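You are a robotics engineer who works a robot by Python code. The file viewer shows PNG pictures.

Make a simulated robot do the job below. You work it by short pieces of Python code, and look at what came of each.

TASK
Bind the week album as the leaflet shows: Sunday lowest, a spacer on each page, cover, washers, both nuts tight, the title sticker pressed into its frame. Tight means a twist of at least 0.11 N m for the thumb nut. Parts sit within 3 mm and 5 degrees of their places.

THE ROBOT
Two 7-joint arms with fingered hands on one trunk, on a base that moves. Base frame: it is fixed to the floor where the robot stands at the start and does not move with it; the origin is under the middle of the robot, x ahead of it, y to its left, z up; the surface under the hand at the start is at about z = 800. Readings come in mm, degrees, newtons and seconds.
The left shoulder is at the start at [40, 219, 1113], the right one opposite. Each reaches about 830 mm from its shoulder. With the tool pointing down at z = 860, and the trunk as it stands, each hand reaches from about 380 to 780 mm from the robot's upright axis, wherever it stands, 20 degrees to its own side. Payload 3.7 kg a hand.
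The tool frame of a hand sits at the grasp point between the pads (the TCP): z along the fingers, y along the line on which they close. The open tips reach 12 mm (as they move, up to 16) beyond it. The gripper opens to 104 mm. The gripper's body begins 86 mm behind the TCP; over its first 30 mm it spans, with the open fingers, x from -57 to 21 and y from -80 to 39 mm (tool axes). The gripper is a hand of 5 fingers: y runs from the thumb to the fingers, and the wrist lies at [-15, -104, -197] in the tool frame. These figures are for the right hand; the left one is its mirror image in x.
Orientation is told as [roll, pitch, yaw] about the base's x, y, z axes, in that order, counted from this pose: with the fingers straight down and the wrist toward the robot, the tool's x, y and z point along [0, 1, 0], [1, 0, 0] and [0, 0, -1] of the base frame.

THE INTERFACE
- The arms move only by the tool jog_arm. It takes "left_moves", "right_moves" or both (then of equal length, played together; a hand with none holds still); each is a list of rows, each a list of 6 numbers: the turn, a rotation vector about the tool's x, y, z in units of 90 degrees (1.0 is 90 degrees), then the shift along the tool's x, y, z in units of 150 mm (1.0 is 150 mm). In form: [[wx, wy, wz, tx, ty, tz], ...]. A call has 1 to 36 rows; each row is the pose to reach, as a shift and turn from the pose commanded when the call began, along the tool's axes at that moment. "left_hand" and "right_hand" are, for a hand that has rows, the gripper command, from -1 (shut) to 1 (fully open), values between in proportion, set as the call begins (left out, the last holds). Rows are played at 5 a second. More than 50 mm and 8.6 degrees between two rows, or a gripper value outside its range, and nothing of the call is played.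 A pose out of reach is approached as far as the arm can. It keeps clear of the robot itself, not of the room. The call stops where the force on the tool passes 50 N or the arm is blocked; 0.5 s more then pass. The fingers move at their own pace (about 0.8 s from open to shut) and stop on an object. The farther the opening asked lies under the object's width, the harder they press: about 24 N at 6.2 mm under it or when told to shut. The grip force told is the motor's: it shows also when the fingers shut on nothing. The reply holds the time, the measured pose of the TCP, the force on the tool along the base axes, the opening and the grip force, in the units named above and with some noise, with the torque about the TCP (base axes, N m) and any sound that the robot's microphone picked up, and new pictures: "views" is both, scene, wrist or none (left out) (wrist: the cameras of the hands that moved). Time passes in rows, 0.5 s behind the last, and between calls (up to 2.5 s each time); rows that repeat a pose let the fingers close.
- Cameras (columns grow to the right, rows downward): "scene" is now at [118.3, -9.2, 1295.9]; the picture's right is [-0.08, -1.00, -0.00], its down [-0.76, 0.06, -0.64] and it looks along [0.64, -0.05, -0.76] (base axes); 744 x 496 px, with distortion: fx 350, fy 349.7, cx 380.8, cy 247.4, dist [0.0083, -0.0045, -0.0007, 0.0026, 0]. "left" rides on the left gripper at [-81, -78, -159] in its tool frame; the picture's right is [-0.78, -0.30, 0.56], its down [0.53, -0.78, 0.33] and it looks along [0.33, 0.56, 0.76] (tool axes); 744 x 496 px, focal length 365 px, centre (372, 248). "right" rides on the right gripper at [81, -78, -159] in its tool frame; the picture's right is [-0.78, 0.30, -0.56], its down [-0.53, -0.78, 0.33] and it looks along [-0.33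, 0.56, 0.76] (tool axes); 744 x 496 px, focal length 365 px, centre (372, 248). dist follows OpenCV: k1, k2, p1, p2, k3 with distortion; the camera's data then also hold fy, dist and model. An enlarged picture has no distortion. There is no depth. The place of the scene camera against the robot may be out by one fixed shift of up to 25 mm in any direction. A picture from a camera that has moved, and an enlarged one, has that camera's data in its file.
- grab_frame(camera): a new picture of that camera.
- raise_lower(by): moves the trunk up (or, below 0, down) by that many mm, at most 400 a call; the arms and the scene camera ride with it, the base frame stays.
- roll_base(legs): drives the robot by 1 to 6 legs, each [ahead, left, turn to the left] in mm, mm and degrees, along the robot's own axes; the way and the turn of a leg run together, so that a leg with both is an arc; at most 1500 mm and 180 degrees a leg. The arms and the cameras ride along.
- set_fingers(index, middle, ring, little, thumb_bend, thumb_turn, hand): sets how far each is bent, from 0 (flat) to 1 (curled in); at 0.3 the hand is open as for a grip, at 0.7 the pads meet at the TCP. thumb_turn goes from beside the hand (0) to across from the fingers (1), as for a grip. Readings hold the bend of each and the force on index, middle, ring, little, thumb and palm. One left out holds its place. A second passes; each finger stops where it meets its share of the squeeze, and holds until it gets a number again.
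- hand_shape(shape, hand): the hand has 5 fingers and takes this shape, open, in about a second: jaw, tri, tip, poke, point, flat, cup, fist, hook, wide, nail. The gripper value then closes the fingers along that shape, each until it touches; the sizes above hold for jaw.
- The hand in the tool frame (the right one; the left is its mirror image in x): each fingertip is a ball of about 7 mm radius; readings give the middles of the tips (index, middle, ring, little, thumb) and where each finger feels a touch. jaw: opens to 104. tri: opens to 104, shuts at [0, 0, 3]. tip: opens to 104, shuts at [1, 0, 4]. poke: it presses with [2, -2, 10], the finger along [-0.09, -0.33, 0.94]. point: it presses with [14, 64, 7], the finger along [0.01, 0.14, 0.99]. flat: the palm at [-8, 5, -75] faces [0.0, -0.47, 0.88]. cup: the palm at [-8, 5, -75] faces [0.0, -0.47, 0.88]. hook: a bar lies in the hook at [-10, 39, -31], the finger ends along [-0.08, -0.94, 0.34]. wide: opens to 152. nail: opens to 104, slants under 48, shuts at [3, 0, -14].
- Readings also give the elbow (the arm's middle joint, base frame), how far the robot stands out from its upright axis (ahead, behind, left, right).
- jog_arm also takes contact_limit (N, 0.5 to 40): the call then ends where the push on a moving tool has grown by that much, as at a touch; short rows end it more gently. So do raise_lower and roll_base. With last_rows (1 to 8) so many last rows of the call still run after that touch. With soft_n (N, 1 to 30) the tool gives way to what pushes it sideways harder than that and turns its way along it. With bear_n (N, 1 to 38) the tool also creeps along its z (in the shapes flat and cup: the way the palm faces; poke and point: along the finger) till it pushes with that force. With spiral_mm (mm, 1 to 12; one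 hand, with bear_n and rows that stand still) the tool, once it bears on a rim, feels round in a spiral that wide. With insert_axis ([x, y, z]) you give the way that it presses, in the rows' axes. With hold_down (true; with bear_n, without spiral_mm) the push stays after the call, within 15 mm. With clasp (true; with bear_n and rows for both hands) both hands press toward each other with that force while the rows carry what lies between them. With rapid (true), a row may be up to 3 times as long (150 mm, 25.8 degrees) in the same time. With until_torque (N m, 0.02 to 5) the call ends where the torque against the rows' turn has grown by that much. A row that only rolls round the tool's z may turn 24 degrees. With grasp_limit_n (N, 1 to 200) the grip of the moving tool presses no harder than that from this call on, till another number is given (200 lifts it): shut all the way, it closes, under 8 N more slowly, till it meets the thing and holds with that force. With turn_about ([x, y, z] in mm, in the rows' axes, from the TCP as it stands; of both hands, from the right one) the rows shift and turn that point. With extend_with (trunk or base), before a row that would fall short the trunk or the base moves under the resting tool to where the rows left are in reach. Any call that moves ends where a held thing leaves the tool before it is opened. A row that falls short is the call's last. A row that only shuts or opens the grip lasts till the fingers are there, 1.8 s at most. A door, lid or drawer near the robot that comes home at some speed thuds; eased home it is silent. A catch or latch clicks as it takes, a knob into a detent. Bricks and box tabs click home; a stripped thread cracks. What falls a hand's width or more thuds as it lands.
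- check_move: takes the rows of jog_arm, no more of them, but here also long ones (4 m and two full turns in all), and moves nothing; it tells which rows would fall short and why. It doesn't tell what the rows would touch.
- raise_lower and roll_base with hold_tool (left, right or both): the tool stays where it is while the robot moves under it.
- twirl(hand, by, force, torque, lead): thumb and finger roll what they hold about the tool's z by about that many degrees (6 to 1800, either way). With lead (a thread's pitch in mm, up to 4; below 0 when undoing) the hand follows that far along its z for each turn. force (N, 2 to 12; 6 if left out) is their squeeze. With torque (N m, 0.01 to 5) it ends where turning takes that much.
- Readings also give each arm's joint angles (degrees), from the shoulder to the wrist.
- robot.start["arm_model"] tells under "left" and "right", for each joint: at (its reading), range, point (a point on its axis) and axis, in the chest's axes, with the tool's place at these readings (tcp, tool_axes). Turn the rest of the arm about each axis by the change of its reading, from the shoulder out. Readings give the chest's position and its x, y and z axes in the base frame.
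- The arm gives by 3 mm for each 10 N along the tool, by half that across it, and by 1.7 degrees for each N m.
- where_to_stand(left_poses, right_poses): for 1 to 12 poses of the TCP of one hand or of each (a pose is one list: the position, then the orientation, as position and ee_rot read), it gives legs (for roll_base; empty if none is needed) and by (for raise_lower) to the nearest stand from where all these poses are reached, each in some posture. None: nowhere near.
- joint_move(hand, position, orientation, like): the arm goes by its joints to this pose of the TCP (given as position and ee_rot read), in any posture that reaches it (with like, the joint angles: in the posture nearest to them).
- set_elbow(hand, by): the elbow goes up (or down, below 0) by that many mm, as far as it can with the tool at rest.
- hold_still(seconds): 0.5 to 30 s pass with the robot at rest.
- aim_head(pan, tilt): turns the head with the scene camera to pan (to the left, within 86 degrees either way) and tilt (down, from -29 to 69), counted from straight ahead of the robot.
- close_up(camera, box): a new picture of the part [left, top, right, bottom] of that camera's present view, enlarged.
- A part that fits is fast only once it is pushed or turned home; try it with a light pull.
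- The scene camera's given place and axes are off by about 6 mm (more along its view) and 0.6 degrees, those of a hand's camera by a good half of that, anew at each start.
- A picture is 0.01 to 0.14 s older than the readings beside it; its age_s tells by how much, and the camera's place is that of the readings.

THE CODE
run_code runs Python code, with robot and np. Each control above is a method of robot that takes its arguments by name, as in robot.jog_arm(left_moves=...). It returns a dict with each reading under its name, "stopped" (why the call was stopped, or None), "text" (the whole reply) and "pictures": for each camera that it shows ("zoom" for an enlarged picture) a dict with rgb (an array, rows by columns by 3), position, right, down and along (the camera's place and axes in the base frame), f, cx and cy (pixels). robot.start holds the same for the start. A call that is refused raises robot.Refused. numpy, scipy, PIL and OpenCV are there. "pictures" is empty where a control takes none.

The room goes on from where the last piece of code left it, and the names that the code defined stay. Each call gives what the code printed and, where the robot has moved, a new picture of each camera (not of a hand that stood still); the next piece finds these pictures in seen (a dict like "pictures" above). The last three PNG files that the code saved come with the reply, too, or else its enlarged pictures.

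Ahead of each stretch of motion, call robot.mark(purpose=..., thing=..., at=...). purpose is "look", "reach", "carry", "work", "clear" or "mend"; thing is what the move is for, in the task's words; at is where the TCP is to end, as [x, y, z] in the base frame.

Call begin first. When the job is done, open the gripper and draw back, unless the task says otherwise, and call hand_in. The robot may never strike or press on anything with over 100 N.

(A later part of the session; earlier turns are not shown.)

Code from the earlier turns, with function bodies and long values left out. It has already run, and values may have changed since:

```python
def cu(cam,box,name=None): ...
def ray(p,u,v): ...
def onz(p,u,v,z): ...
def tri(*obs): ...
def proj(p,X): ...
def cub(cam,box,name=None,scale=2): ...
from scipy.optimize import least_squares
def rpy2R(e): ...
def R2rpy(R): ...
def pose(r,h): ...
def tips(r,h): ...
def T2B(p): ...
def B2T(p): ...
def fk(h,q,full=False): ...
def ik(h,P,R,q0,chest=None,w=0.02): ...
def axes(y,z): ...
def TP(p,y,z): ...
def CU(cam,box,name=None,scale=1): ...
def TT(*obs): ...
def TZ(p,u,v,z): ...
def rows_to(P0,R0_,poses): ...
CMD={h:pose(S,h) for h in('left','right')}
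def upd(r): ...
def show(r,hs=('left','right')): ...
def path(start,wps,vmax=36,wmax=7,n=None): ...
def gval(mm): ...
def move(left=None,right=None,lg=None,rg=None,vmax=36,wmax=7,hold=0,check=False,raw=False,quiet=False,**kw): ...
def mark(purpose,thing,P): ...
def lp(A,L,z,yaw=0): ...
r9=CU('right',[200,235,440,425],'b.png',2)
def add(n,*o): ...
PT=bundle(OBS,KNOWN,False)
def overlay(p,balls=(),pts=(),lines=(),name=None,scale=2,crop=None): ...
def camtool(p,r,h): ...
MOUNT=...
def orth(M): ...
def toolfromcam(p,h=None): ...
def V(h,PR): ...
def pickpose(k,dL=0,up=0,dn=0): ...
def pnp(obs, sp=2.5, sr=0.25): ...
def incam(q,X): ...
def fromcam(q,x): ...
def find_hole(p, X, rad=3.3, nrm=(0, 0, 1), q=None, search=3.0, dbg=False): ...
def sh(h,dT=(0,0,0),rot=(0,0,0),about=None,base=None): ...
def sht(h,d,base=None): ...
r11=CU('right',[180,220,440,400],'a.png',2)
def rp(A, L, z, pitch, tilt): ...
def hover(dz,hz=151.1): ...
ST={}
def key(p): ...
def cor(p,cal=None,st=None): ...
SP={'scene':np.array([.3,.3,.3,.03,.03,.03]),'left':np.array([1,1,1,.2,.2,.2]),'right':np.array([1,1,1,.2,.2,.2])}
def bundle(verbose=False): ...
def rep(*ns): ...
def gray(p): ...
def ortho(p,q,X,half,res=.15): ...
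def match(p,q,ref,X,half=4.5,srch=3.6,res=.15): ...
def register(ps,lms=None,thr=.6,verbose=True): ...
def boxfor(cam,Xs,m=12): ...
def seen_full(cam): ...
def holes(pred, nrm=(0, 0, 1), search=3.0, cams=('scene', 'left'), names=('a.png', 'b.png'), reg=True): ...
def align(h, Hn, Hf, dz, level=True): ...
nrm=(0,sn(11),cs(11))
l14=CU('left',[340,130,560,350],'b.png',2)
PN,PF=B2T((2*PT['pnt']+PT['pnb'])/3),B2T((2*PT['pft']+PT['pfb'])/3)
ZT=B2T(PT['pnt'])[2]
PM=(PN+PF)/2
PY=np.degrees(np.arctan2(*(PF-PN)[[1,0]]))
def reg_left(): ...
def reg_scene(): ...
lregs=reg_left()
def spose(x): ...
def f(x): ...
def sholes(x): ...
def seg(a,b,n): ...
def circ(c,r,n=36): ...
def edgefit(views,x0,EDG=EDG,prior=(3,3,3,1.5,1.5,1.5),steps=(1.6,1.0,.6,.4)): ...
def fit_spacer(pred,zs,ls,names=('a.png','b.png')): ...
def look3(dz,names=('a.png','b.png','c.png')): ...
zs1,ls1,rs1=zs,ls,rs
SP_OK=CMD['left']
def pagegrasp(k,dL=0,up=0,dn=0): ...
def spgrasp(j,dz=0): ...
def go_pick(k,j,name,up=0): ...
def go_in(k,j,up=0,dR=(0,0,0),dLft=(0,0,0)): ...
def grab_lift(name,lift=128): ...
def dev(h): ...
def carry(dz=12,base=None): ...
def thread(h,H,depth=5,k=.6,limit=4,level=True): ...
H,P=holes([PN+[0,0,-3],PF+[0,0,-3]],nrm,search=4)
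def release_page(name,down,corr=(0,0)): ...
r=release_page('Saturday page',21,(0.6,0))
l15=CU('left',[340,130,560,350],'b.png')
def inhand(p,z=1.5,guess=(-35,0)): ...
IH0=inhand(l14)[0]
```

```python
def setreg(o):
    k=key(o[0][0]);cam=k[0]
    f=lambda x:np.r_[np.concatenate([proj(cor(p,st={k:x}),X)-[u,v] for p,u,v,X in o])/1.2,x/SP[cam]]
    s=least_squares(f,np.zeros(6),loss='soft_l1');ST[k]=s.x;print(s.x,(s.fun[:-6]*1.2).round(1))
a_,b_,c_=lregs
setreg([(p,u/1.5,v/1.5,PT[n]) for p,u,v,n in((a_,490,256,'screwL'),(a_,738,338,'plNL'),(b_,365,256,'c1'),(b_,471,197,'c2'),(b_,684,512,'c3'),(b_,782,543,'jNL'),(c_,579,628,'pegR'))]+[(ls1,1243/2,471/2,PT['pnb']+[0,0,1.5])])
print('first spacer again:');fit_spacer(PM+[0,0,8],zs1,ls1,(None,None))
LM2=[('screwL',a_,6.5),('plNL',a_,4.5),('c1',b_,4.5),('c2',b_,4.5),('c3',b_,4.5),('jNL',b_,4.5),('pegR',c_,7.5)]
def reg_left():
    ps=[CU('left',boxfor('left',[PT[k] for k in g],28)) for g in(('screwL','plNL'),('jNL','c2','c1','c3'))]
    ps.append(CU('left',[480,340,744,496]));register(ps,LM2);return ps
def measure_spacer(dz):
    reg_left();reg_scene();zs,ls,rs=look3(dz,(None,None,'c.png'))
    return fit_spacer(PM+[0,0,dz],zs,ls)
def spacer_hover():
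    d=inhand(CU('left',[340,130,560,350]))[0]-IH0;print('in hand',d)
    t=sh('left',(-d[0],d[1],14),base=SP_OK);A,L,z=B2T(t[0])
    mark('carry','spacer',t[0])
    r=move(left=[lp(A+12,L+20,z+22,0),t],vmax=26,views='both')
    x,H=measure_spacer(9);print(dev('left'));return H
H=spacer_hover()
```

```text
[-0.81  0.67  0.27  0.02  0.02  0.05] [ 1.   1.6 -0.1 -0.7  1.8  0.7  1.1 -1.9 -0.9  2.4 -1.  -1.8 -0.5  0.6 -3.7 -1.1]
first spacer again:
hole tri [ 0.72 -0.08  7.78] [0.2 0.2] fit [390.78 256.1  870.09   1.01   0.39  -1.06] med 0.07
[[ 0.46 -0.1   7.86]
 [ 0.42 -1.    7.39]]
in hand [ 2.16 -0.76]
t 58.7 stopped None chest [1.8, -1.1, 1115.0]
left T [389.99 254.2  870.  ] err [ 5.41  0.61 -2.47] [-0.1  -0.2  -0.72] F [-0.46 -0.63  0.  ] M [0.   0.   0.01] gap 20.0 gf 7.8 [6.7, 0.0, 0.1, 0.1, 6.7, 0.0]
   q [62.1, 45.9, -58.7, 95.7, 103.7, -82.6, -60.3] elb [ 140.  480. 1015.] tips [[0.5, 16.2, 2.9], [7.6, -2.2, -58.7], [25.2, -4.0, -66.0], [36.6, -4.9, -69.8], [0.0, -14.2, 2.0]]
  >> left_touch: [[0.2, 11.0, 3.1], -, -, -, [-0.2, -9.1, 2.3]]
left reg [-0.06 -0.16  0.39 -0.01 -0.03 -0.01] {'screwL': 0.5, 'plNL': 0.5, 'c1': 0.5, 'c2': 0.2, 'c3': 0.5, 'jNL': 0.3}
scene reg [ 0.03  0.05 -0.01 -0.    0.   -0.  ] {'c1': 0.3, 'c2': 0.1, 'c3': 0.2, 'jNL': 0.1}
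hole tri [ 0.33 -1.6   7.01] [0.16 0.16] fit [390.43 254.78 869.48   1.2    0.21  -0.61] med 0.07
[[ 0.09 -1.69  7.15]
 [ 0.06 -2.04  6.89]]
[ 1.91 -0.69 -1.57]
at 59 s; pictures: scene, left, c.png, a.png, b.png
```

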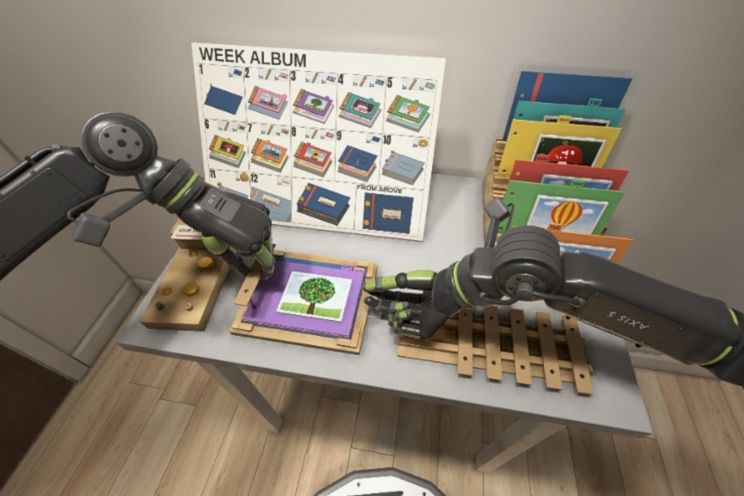

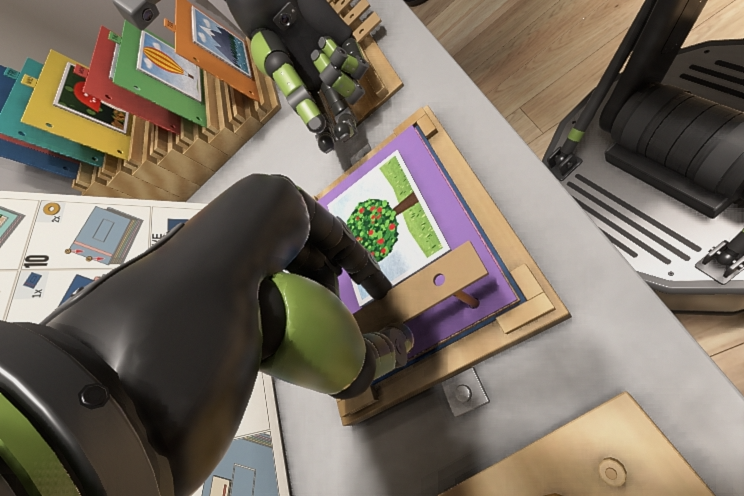

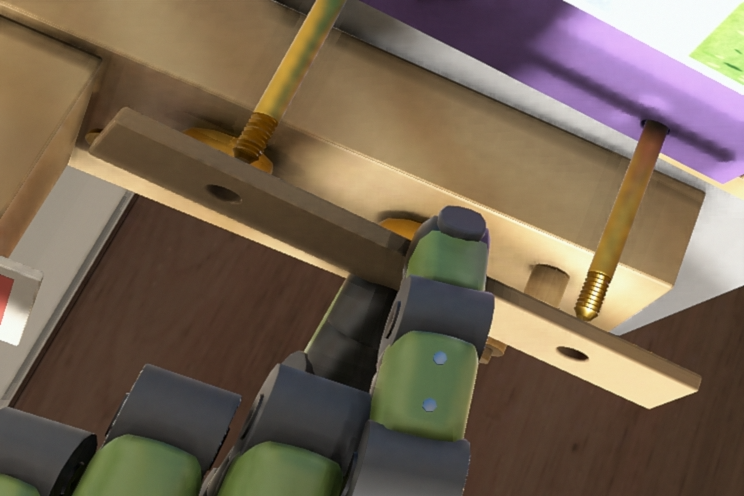

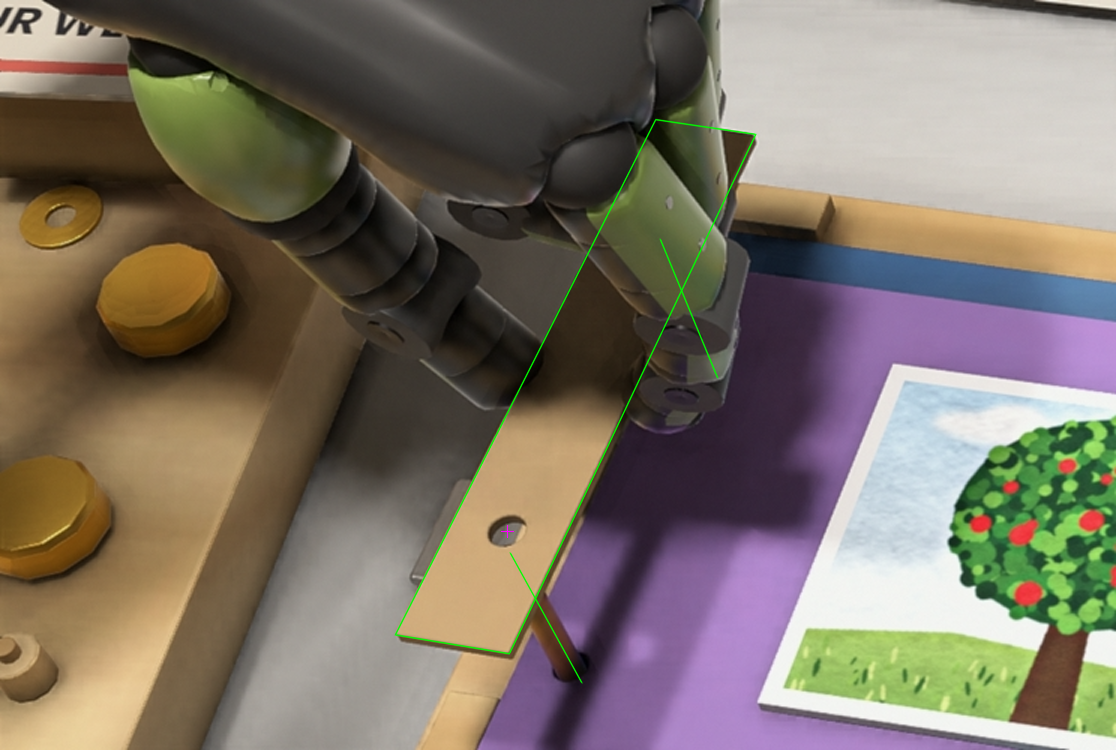

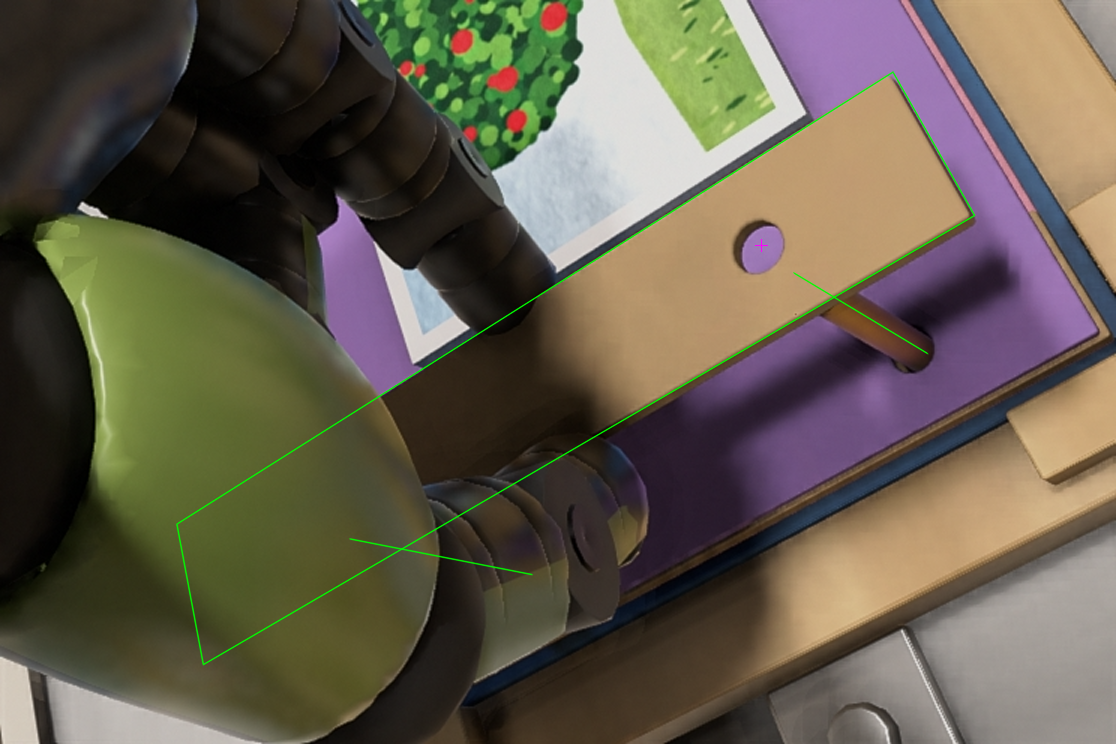

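```python
r=thread('left',H,depth=6,k=.4,limit=2)
x,H=measure_spacer(-5);print(dev('left'))
```

```text
shift [0.68 1.59 0.  ] yaw 0.28 pitch -0.21 len 70.0
t 60.1 stopped None chest [1.9, -1.1, 1115.0]
left T [389.54 255.63 856.9 ] err [ 4.29  0.47 -1.92] [-0.1  -0.29 -0.5 ] F [-0.51 -0.43 -0.3 ] M [-0.    0.06  0.  ] gap 20.0 gf 7.5 [6.8, 0.0, 0.1, 0.1, 6.8, 0.0]
   q [60.4, 46.3, -58.8, 95.7, 102.7, -81.2, -61.4] elb [ 135.  484. 1008.] tips [[0.5, 16.2, 2.9], [7.6, -2.2, -58.7], [25.2, -4.0, -66.0], [36.6, -4.9, -69.8], [0.0, -14.2, 2.0]]
  >> left_touch: [[0.0, 11.1, 2.4], -, -, -, [0.7, -8.1, 1.4]]
left reg [-0.35 -0.41 -0.33 -0.35 -0.14  0.2 ] {'screwL': 0.6, 'plNL': 0.2, 'c1': 0.9, 'c2': 0.1, 'c3': 0.2, 'jNL': 1.4}
scene reg [ 0.    0.06 -0.03 -0.01 -0.   -0.  ] {'c1': 0.2, 'c2': 0.1, 'c3': 0.1, 'jNL': 0.1}
hole tri [-0.15  0.45 -6.1 ] [0.05 0.05] fit [390.12 257.29 856.34   1.67  -0.06   0.  ] med 0.06
[[-0.21  0.43 -6.17]
 [-0.24  0.84 -6.09]]
[ 0.79 -0.83 -1.02]
at 60 s; pictures: scene, left, c.png, a.png, b.png
```

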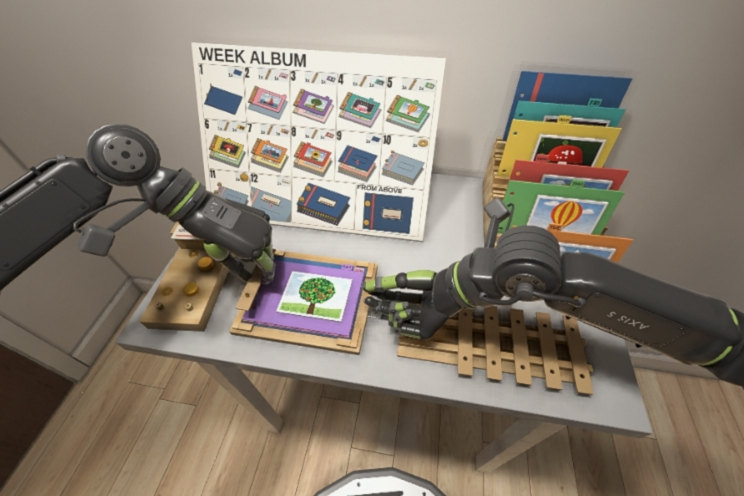

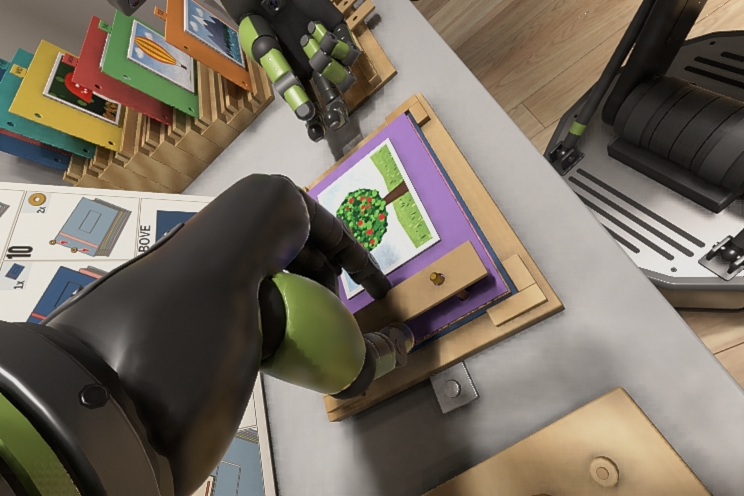

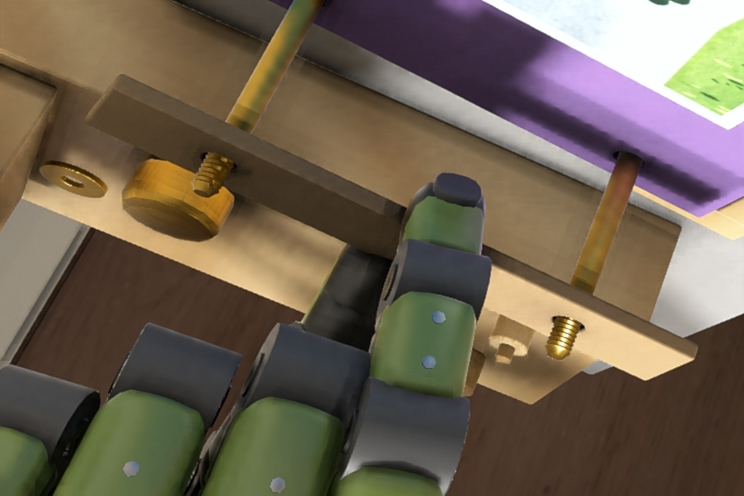

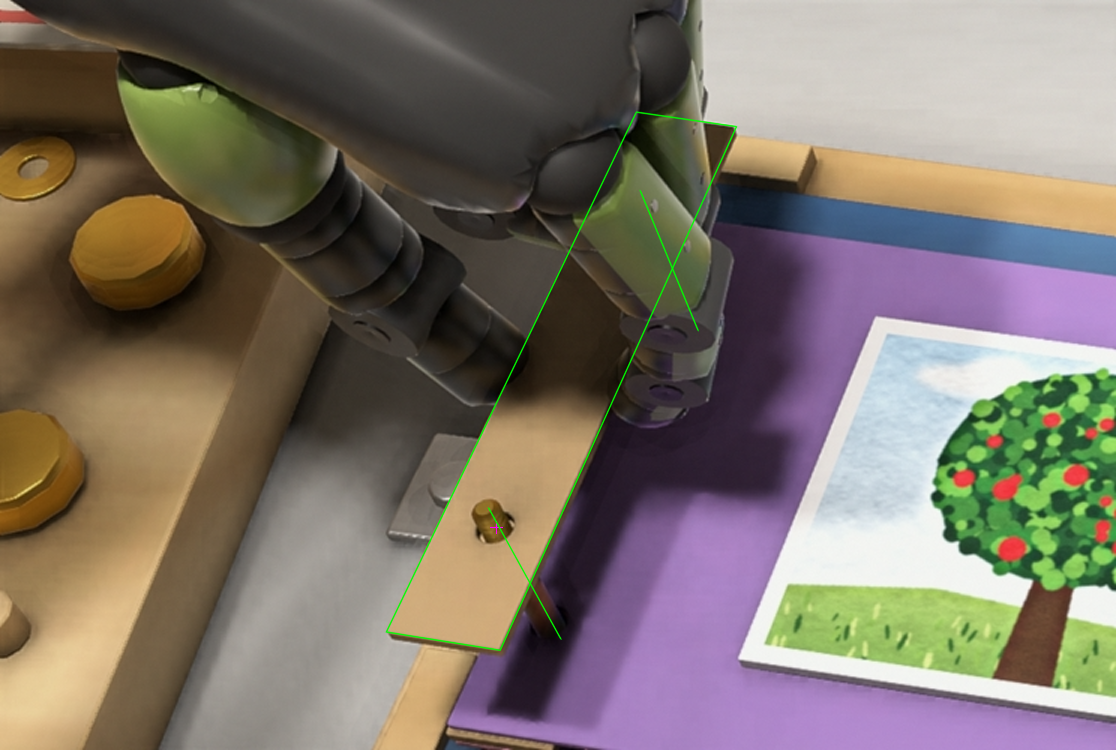

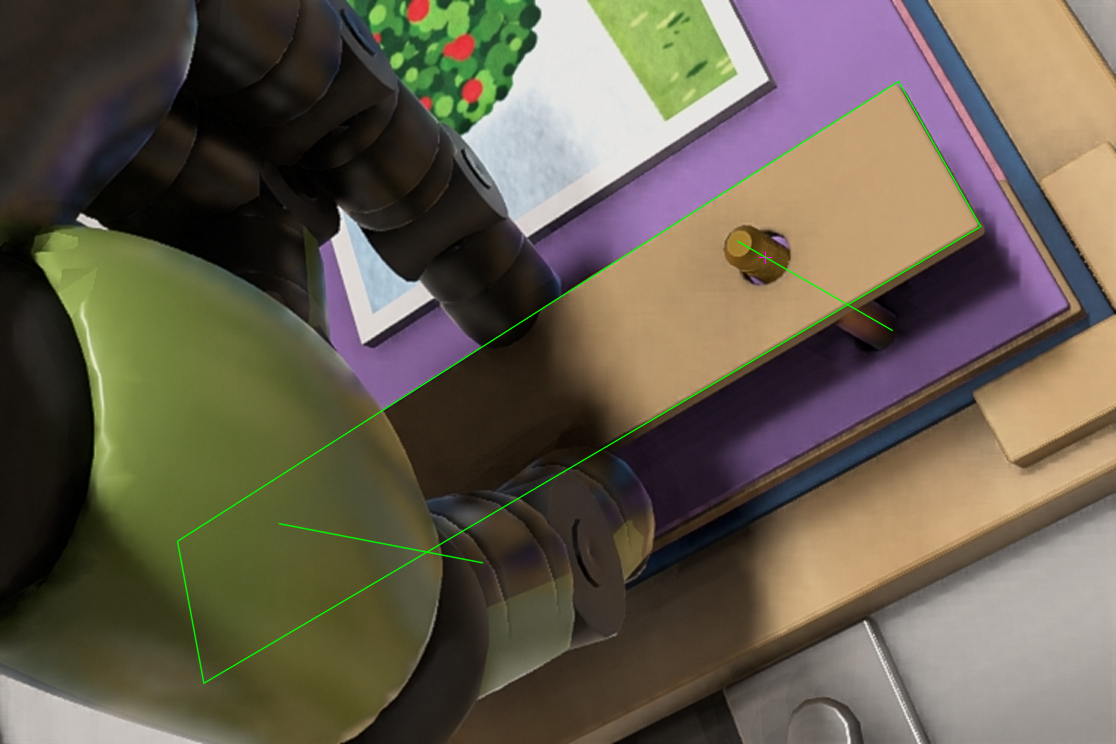

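```python
def release_spacer(n,H):
    top=816.8+4.5*(n-1)+1.5;down=H[:,2].mean()-(top+11.5)
    if down>1.5:
        r=move(left=[sh('left',(0,0,-down))],vmax=8,contact_limit=3,quiet=True);print(r['stopped'],B2T(r['left_position']),B2T(r['left_force']))
        if r['stopped']: return r
    up=897-B2T(CMD['left'][0])[2]
    mark('clear','spacer',sh('left',(0,0,up))[0])
    r=move(left=[CMD['left'],CMD['left'],sh('left',(0,0,.12*up)),sh('left',(0,0,.42*up)),sh('left',(0,-2,.76*up)),sh('left',(0,-8,up))],raw=True,lg=24,views='both')
    look3(-25,('a.png',None,'c.png'));return r
r=release_spacer(2,H)
for k in(6,7):
    g=pagegrasp(k,-24);A,L,z=B2T(g[0])
    seq=[rp(386,-45,912,86,8),rp(400+.15*(A-500),-268,max(925,z+15),48,3),rp(A-38,-330,z+10,16,0),g,pagegrasp(k),pagegrasp(k,0,128)]
    print(k,robot.check_move(right_moves=rows_to(*CMD['right'],seq))['text'].split('\n')[0])
```

```text
None [389.64 256.07 836.  ] [0.44 0.31 0.1 ]
t 64.4 stopped None chest [1.9, -0.5, 1112.9]
left T [388.31 249.26 895.6 ] err [ 3.06  2.1  -1.4 ] [-0.2  -0.29 -0.5 ] F [-0.24  0.15 -0.7 ] M [-0.04  0.   -0.01] gap 26.2 gf 0.0 [0.0, 0.0, 0.0, 0.0, 0.1, 0.0]
   q [65.0, 46.1, -58.2, 97.7, 105.1, -83.7, -56.8] elb [ 145.  482. 1022.] tips [[-0.2, 18.6, 4.2], [9.3, -4.0, -47.9], [24.7, -7.6, -55.1], [36.1, -8.8, -62.3], [0.3, -20.4, 1.9]]
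6 every row is in reach
7 right hand would fall short: row 4, 5 (row 4: joint 7 at its end (1 is at the shoulder); short by 29.0 mm and 5.0 degrees; another posture of the arm reaches the last pose; with extend_with the robot looks for a place from which the rows are in reach)
at 64 s; pictures: scene, left, a.png, c.png
```

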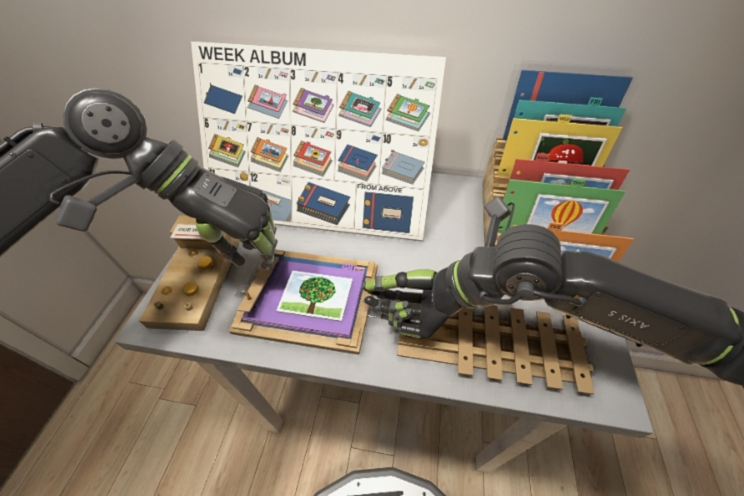

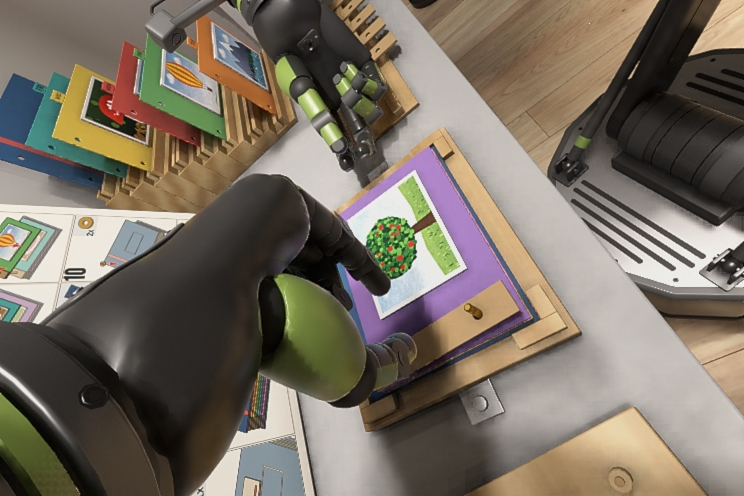

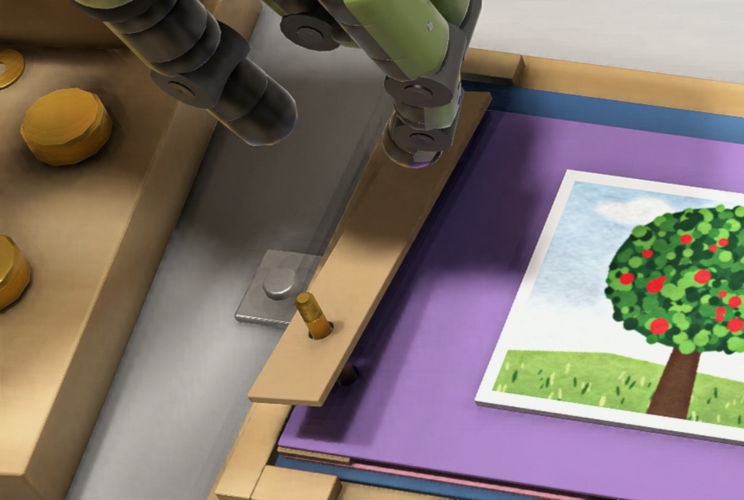

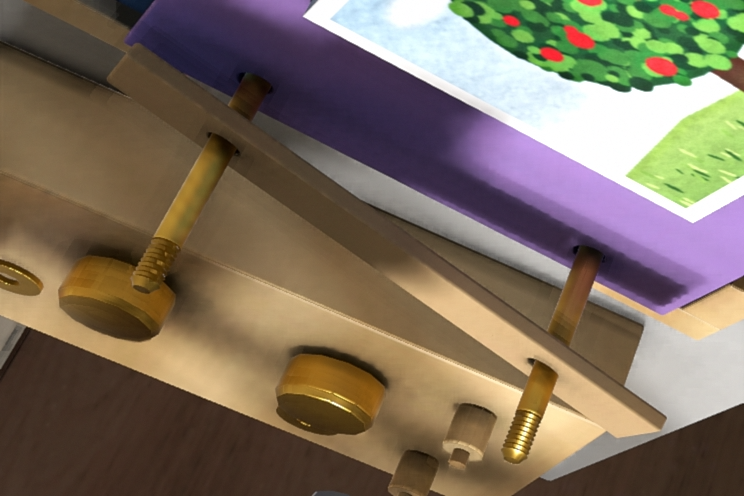

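```python
t=lp(373-3.3,256.7-1.5,838.5,PY)
mark('mend','spacer',t[0])
r=move(left=[lp(373-3.3,256.7-1.5,868,PY)],lg=0,vmax=9,quiet=True)
r=move(left=[t],vmax=5,contact_limit=3,views='both')
_=look3(-25)
```

```text
t 68.2 stopped None chest [2.8, -0.3, 1111.7]
left T [374.05 257.52 837.5 ] err [ 4.35  2.32 -1.  ] [-0.3  -0.2  -0.47] F [-0.6   0.37  0.2 ] M [0.01 0.01 0.  ] gap 0.0 gf 7.9 [0.1, 0.1, 0.0, 0.0, 0.1, 0.1]
   q [59.1, 48.3, -61.2, 97.6, 103.3, -78.8, -62.9] elb [ 127.  488. 1003.] tips [[-1.8, 2.5, 2.9], [8.7, -4.3, -52.3], [24.3, -7.3, -59.2], [35.7, -7.5, -65.1], [1.0, -7.3, 4.4]]
at 69 s; pictures: scene, left, a.png, b.png, c.png
```

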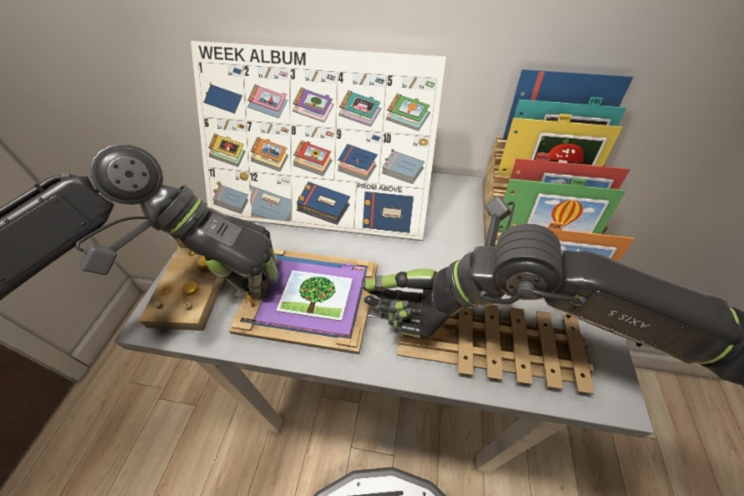

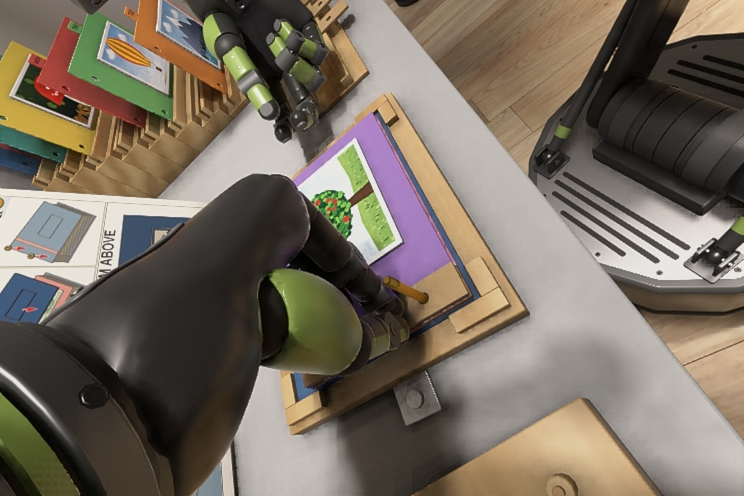

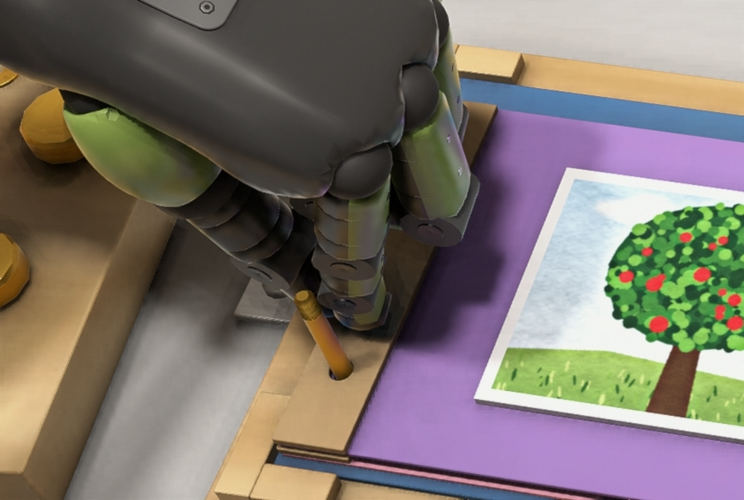

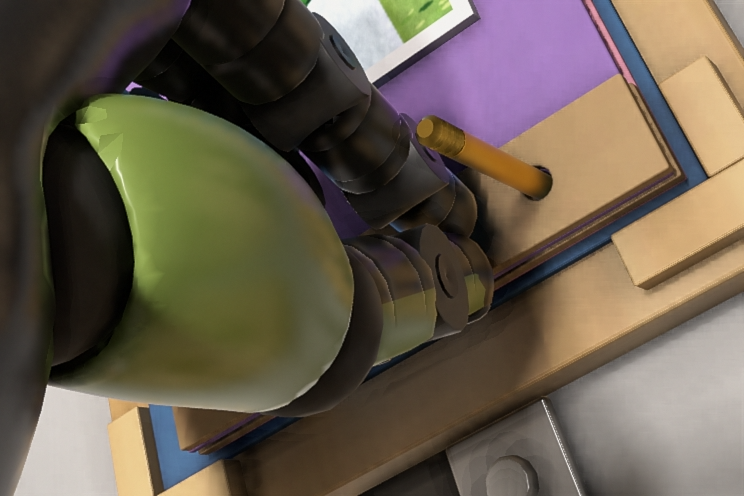

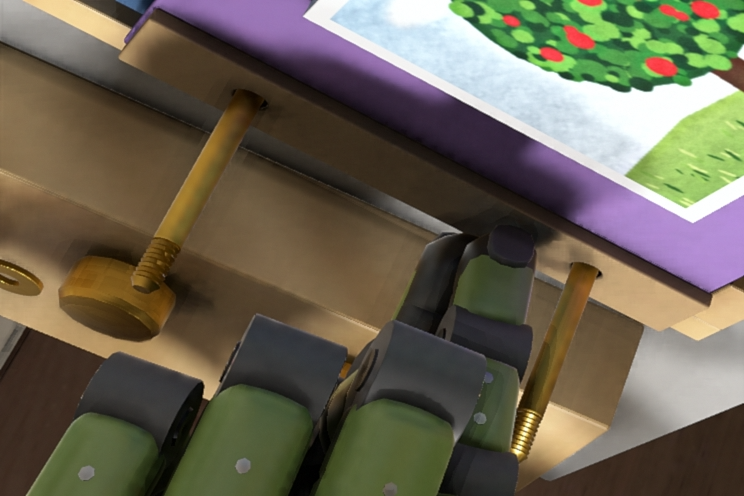

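```python
mark('clear','spacer',sh('left',(0,0,60))[0])
r=move(left=[sh('left',(3,0,35)),sh('left',(8,-8,60))],lg=25,vmax=22,quiet=True)
r=go_pick(6,2,'Friday page')
ra=CU('right',[180,220,440,400],'a.png')
```

```text
gap [120. 131. 145. 160. 175. 190. 205. 221. 236. 250. 262. 272. 276. 273. 266. 255. 243. 227. 206. 186. 175.]
every row is in reach
t 76.5 stopped None chest [3.2, -2.9, 1111.9]
left T [361.86 -64.43 844.5 ] err [ 2.76  2.83 -0.4 ] [-0.2 -0.3 -0.3] F [ 0.19 -0.36  0.  ] M [-0.01 -0.    0.01] gap 24.4 gf 0.1 [0.1, 0.1, 0.0, 0.0, 0.0, 0.1]
   q [66.5, 6.7, -77.1, 97.3, 79.4, -66.6, -19.9] elb [267. 310. 989.] tips [[0.0, 19.1, 4.7], [9.2, -3.6, -46.7], [24.7, -6.9, -56.8], [35.4, -7.6, -61.8], [-0.3, -20.8, 2.8]]
right T [ 691.34 -300.93  945.6 ] err [ 3.6  -2.83 -2.4 ] [0.1  0.3  0.09] F [0.44 0.73 0.  ] M [-0.02  0.01  0.  ] gap 7.6 gf 0.0 [0.0, 0.1, 0.1, 0.1, 0.1, 0.0]
   q [48.2, 38.2, 21.4, 33.2, -88.7, 82.1, -171.4] elb [ 330. -354.  962.] tips [[8.9, 12.5, 4.2], [-9.0, 12.3, 4.3], [-25.5, -7.5, -55.0], [-36.0, -7.9, -61.2], [-0.1, -13.1, 2.9]]
at 77 s; pictures: scene, right, left, a.png
```

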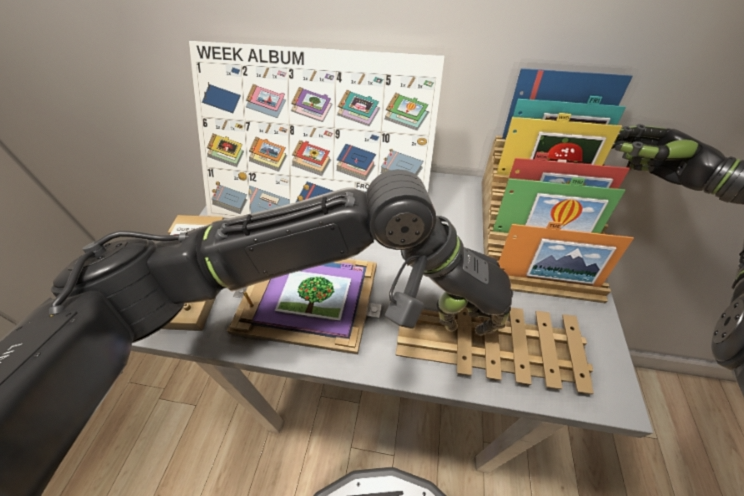

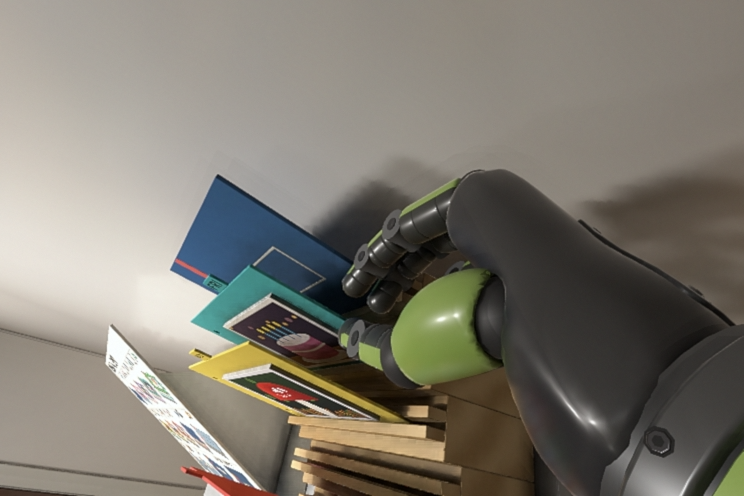

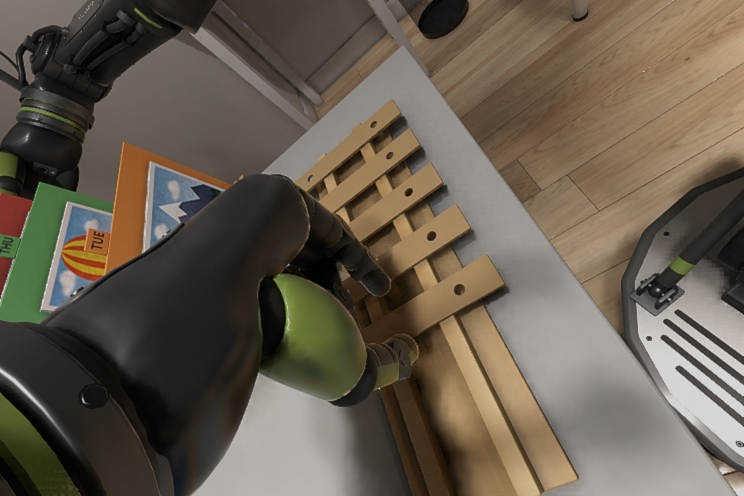

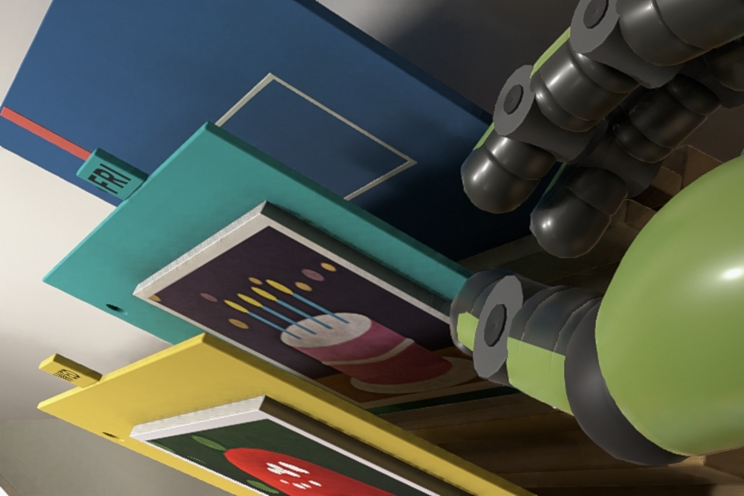

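```python
Mr=orth(MOUNT['right'][1]);KP=np.array([incam(cor(r9),PT[n]) for n in('kTR','kTL','kphTR','kHT')])
def pageshift(p,uv):
    uv=np.array(uv,float)
    def f(t):
        X=KP[:len(uv)]+t@Mr;return (np.c_[p['cx']+p['f']*X[:,0]/X[:,2],p['cy']+p['f']*X[:,1]/X[:,2]]-uv).ravel()
    s=least_squares(f,np.zeros(3));return s.x,np.abs(s.fun).max()
TREF,e=pageshift(r11,np.array([(533,141),(127,521),(640,357),(285,583)])/2);print(TREF,e)
t,e=pageshift(ra,[(206,123),(43,280),(260,216),(116,309)]);print('to go (tool)',t-TREF,e)
print('planned',CMD['right'][1].T@(pagegrasp(6)[0]-CMD['right'][0]),'dev in tool',CMD['right'][1].T@T2B(dev('right')))
```

```text
[  8.95 -12.38 -32.3 ] 1.5952156083642421
to go (tool) [ 0.73 -0.89 27.7 ] 2.1987921066266267
planned [-0. -0. 24.] dev in tool [-2.49  0.25 -2.23]
at 77 s; pictures: none, as the robot has not moved
```

```python
r,ra,la=go_in(6,2,dR=(0,-1.1,.8))
```

```text
t 78.3 stopped None chest [3.0, -3.1, 1111.9]
left T [361.2 -64.7 820.6] err [ 2.1   2.56 -0.3 ] [-0.1 -0.3 -0.3] F [ 0.37  0.6  -0.6 ] M [-0.04 -0.02  0.06] gap 24.4 gf 0.1 [0.0, 0.0, 0.0, 0.0, 0.0, 0.1]
   q [64.1, 7.0, -78.6, 96.2, 77.7, -64.7, -21.7] elb [261. 310. 977.] tips [[0.0, 19.1, 4.7], [9.2, -3.6, -46.7], [24.7, -6.9, -56.8], [35.4, -7.6, -61.8], [-0.3, -20.8, 2.8]]
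right T [ 689.49 -273.9   946.4 ] err [ 2.83 -0.6  -1.75] [ 0.1   0.3  -0.11] F [-1.05 -0.36 -0.2 ] M [-0.05  0.03 -0.01] gap 7.7 gf 0.1 [0.0, 1.1, 0.0, 0.0, 0.1, 0.0]
   q [43.0, 35.0, 21.7, 43.3, -88.2, 79.1, -166.2] elb [ 315. -340.  937.] tips [[8.9, 12.5, 4.2], [-7.4, 11.2, 2.8], [-25.5, -7.5, -55.0], [-36.0, -7.9, -61.2], [-0.1, -13.1, 2.9]]
  >> right_touch: [-, [-7.6, 30.4, 0.4], -, -, -]
at 78 s; pictures: scene, right, left, a.png, b.png
```

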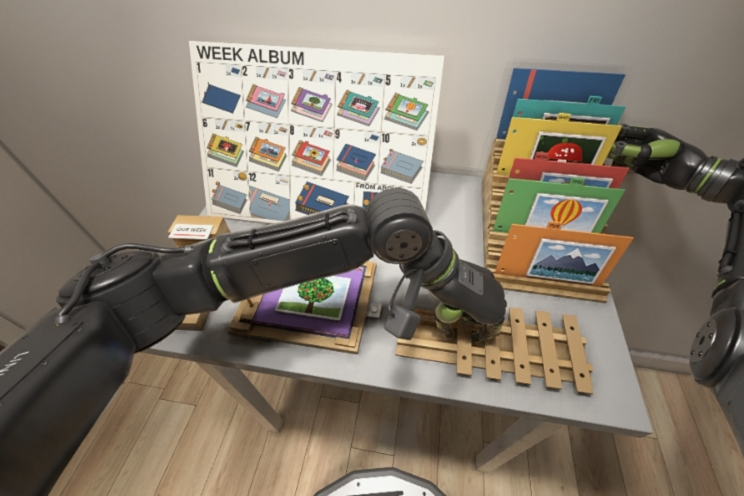

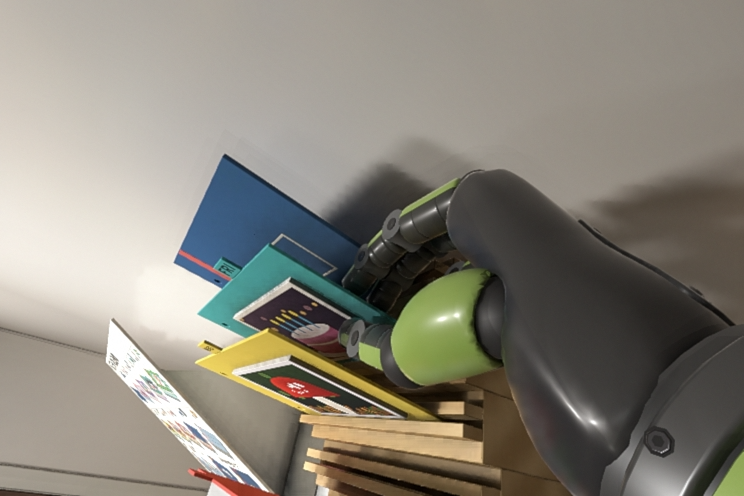

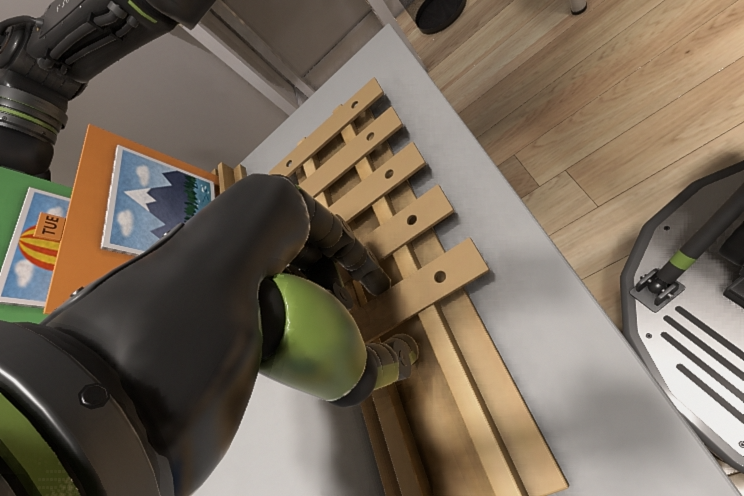

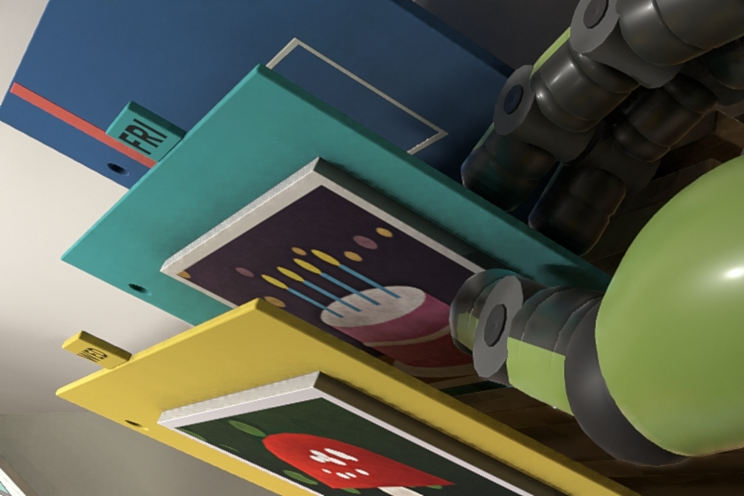

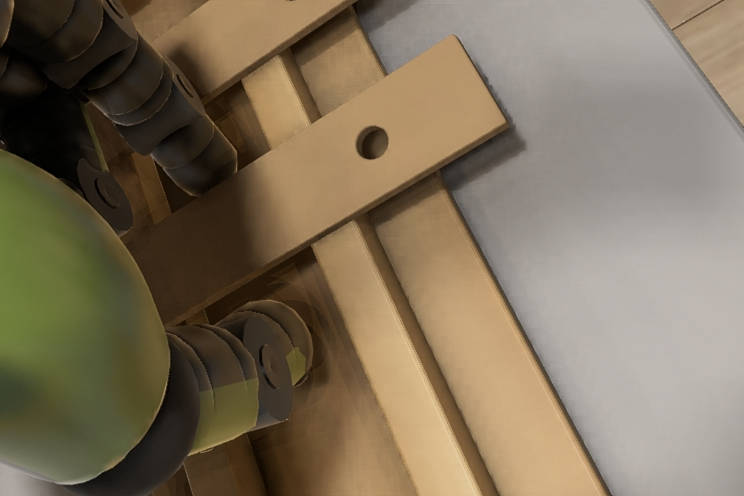

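```python
r=grab_lift('Friday page')
if r['right_finger forces'][4]>5 and B2T(r['right_position'])[2]>1050:
    r=carry()
    if B2T(r['right_elbow'])[2]<925:
        r=upd(robot.set_elbow(hand='right',by=float(955-B2T(r['right_elbow'])[2])));show(r,['right'])
    H,P=holes([PN+[0,0,14],PF+[0,0,14]],nrm,search=7)
    print(H-[PN,PF],dev('right'))
```

```text
t 80.0 stopped None chest [2.9, -2.5, 1111.9]
left T [361.17 -64.6  820.9 ] err [2.07 2.66 0.  ] [-0.2 -0.3 -0.3] F [ 0.19 -0.36  0.3 ] M [ 0.02 -0.    0.02] gap 13.7 gf 8.4 [7.7, 0.1, 0.1, 0.1, 7.9, 0.0]
   q [64.1, 7.0, -78.6, 96.1, 77.7, -64.7, -21.7] elb [262. 310. 978.] tips [[-1.8, 14.0, 4.1], [7.7, -2.5, -55.8], [23.4, -6.2, -63.5], [35.5, -7.2, -69.8], [-0.2, -16.2, 2.7]]
right T [ 690.34 -272.35  946.6 ] err [ 3.69  0.95 -1.55] [0.2  0.2  0.07] F [-0.7   1.17  0.5 ] M [-0.   -0.04 -0.01] gap 1.1 gf 15.6 [5.7, 6.7, 0.0, 0.0, 13.5, 0.0]
   q [43.1, 35.0, 21.7, 43.3, -88.2, 79.1, -166.3] elb [ 315. -340.  937.] tips [[7.6, 5.3, 3.2], [-9.6, 5.6, 2.8], [-25.0, -6.6, -63.5], [-36.3, -6.8, -68.0], [-0.1, -5.8, 2.4]]
  >> left_touch: [[-0.8, 10.3, 3.8], -, -, -, [0.2, -10.0, 3.2]]
  >> right_touch: [[7.7, 1.5, 3.1], [-10.2, 1.0, 2.9], -, -, [0.6, -1.2, 2.1]]
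CHECK
at 80 s; pictures: scene, right, left
```

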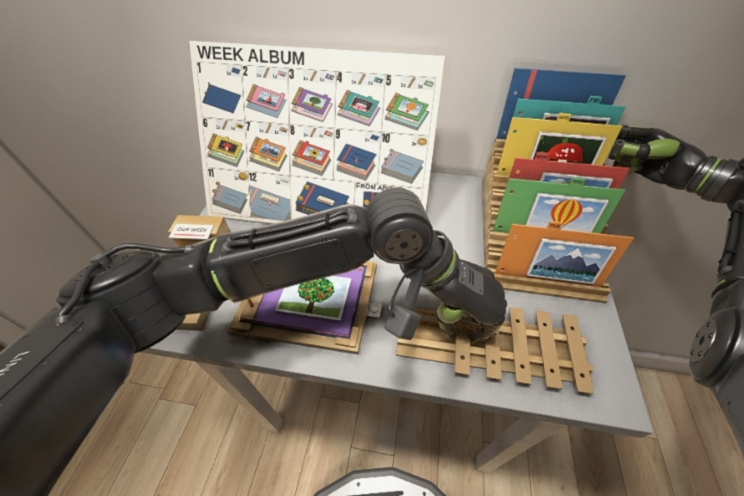

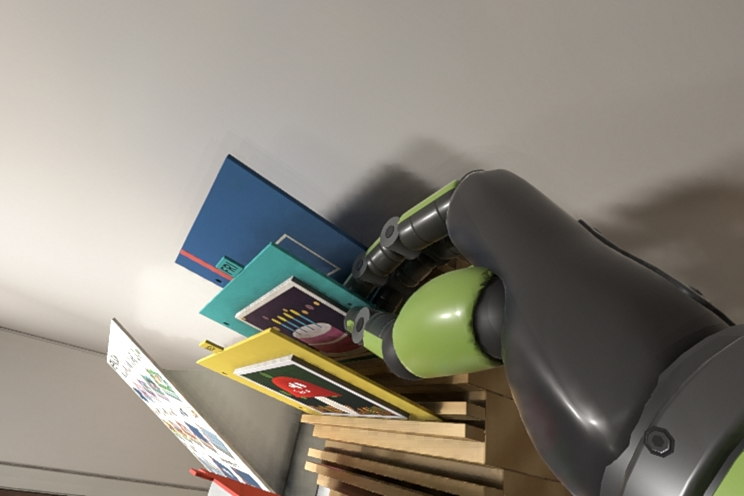

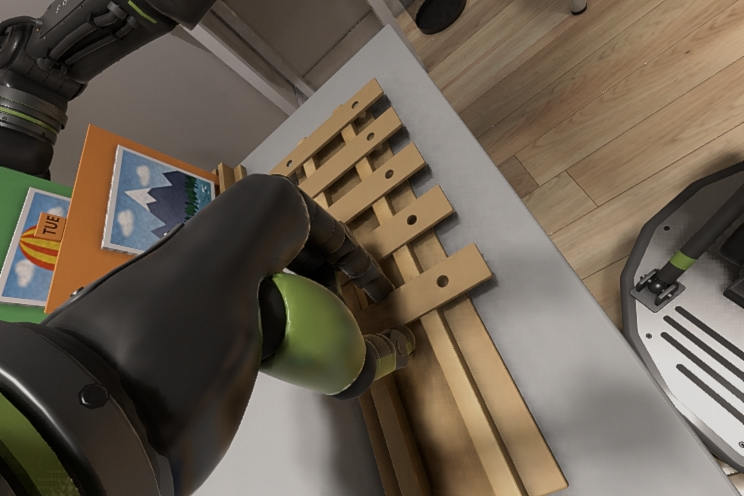

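```python
def lift(name,lift=128):
    mark('carry',name,hover(12)[0])
    return move(right=[sht('right',(lift,0,0))],left=[sh('left',(0,4,75))],vmax=26,quiet=True)
def grab():
    r=move(left=[CMD['left']]*3,right=[CMD['right']]*3,raw=True,lg=0,rg=0)
    w=r['left_fingertips'][0][1]-r['left_fingertips'][4][1]
    return r['right_finger_gap']<6 and 27<w<34 and r['right_finger forces'][4]>5 and r['left_finger forces'][4]>3
def over_posts(dz=10):
    r=carry(dz)
    if B2T(r['right_elbow'])[2]<915:
        r=upd(robot.set_elbow(hand='right',by=float(950-B2T(r['right_elbow'])[2])));show(r,['right'])
    H,P=holes([PN+[0,0,dz+2],PF+[0,0,dz+2]],nrm,search=7)
    print(H-[PN,PF],dev('right'));return H
r=lift('Friday page');print(r['stopped'],r['right_finger forces'],r['left_finger forces'])
if not r['stopped']: H=over_posts()
```

```text
None [6.6, 7.1, 0.1, 0.0, 13.9, 0.1] [7.8, 0.1, 0.1, 0.0, 7.8, 0.0]
gap [ 5. 15. 26. 35. 42. 45. 47. 48. 49. 49. 49. 48. 45. 40. 36. 32. 29. 27.]
Traceback (most recent call last):
  File "code57", line 16, in <module>
    if not r['stopped']: H=over_posts()
                           ~~~~~~~~~~^^
  File "code57", line 10, in over_posts
    r=carry(dz)
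  File "code45", line 10, in carry
    gap=[B2T(x[0])[1]-45-B2T(y[0]+y[1][:,2]*166)[1] for x,y in zip(a,b)];print('gap',np.round(gap));assert min(gap)>20
                                                                                                           ^^^^^^^^^^^
AssertionError
at 82 s; pictures: scene, right, left
```

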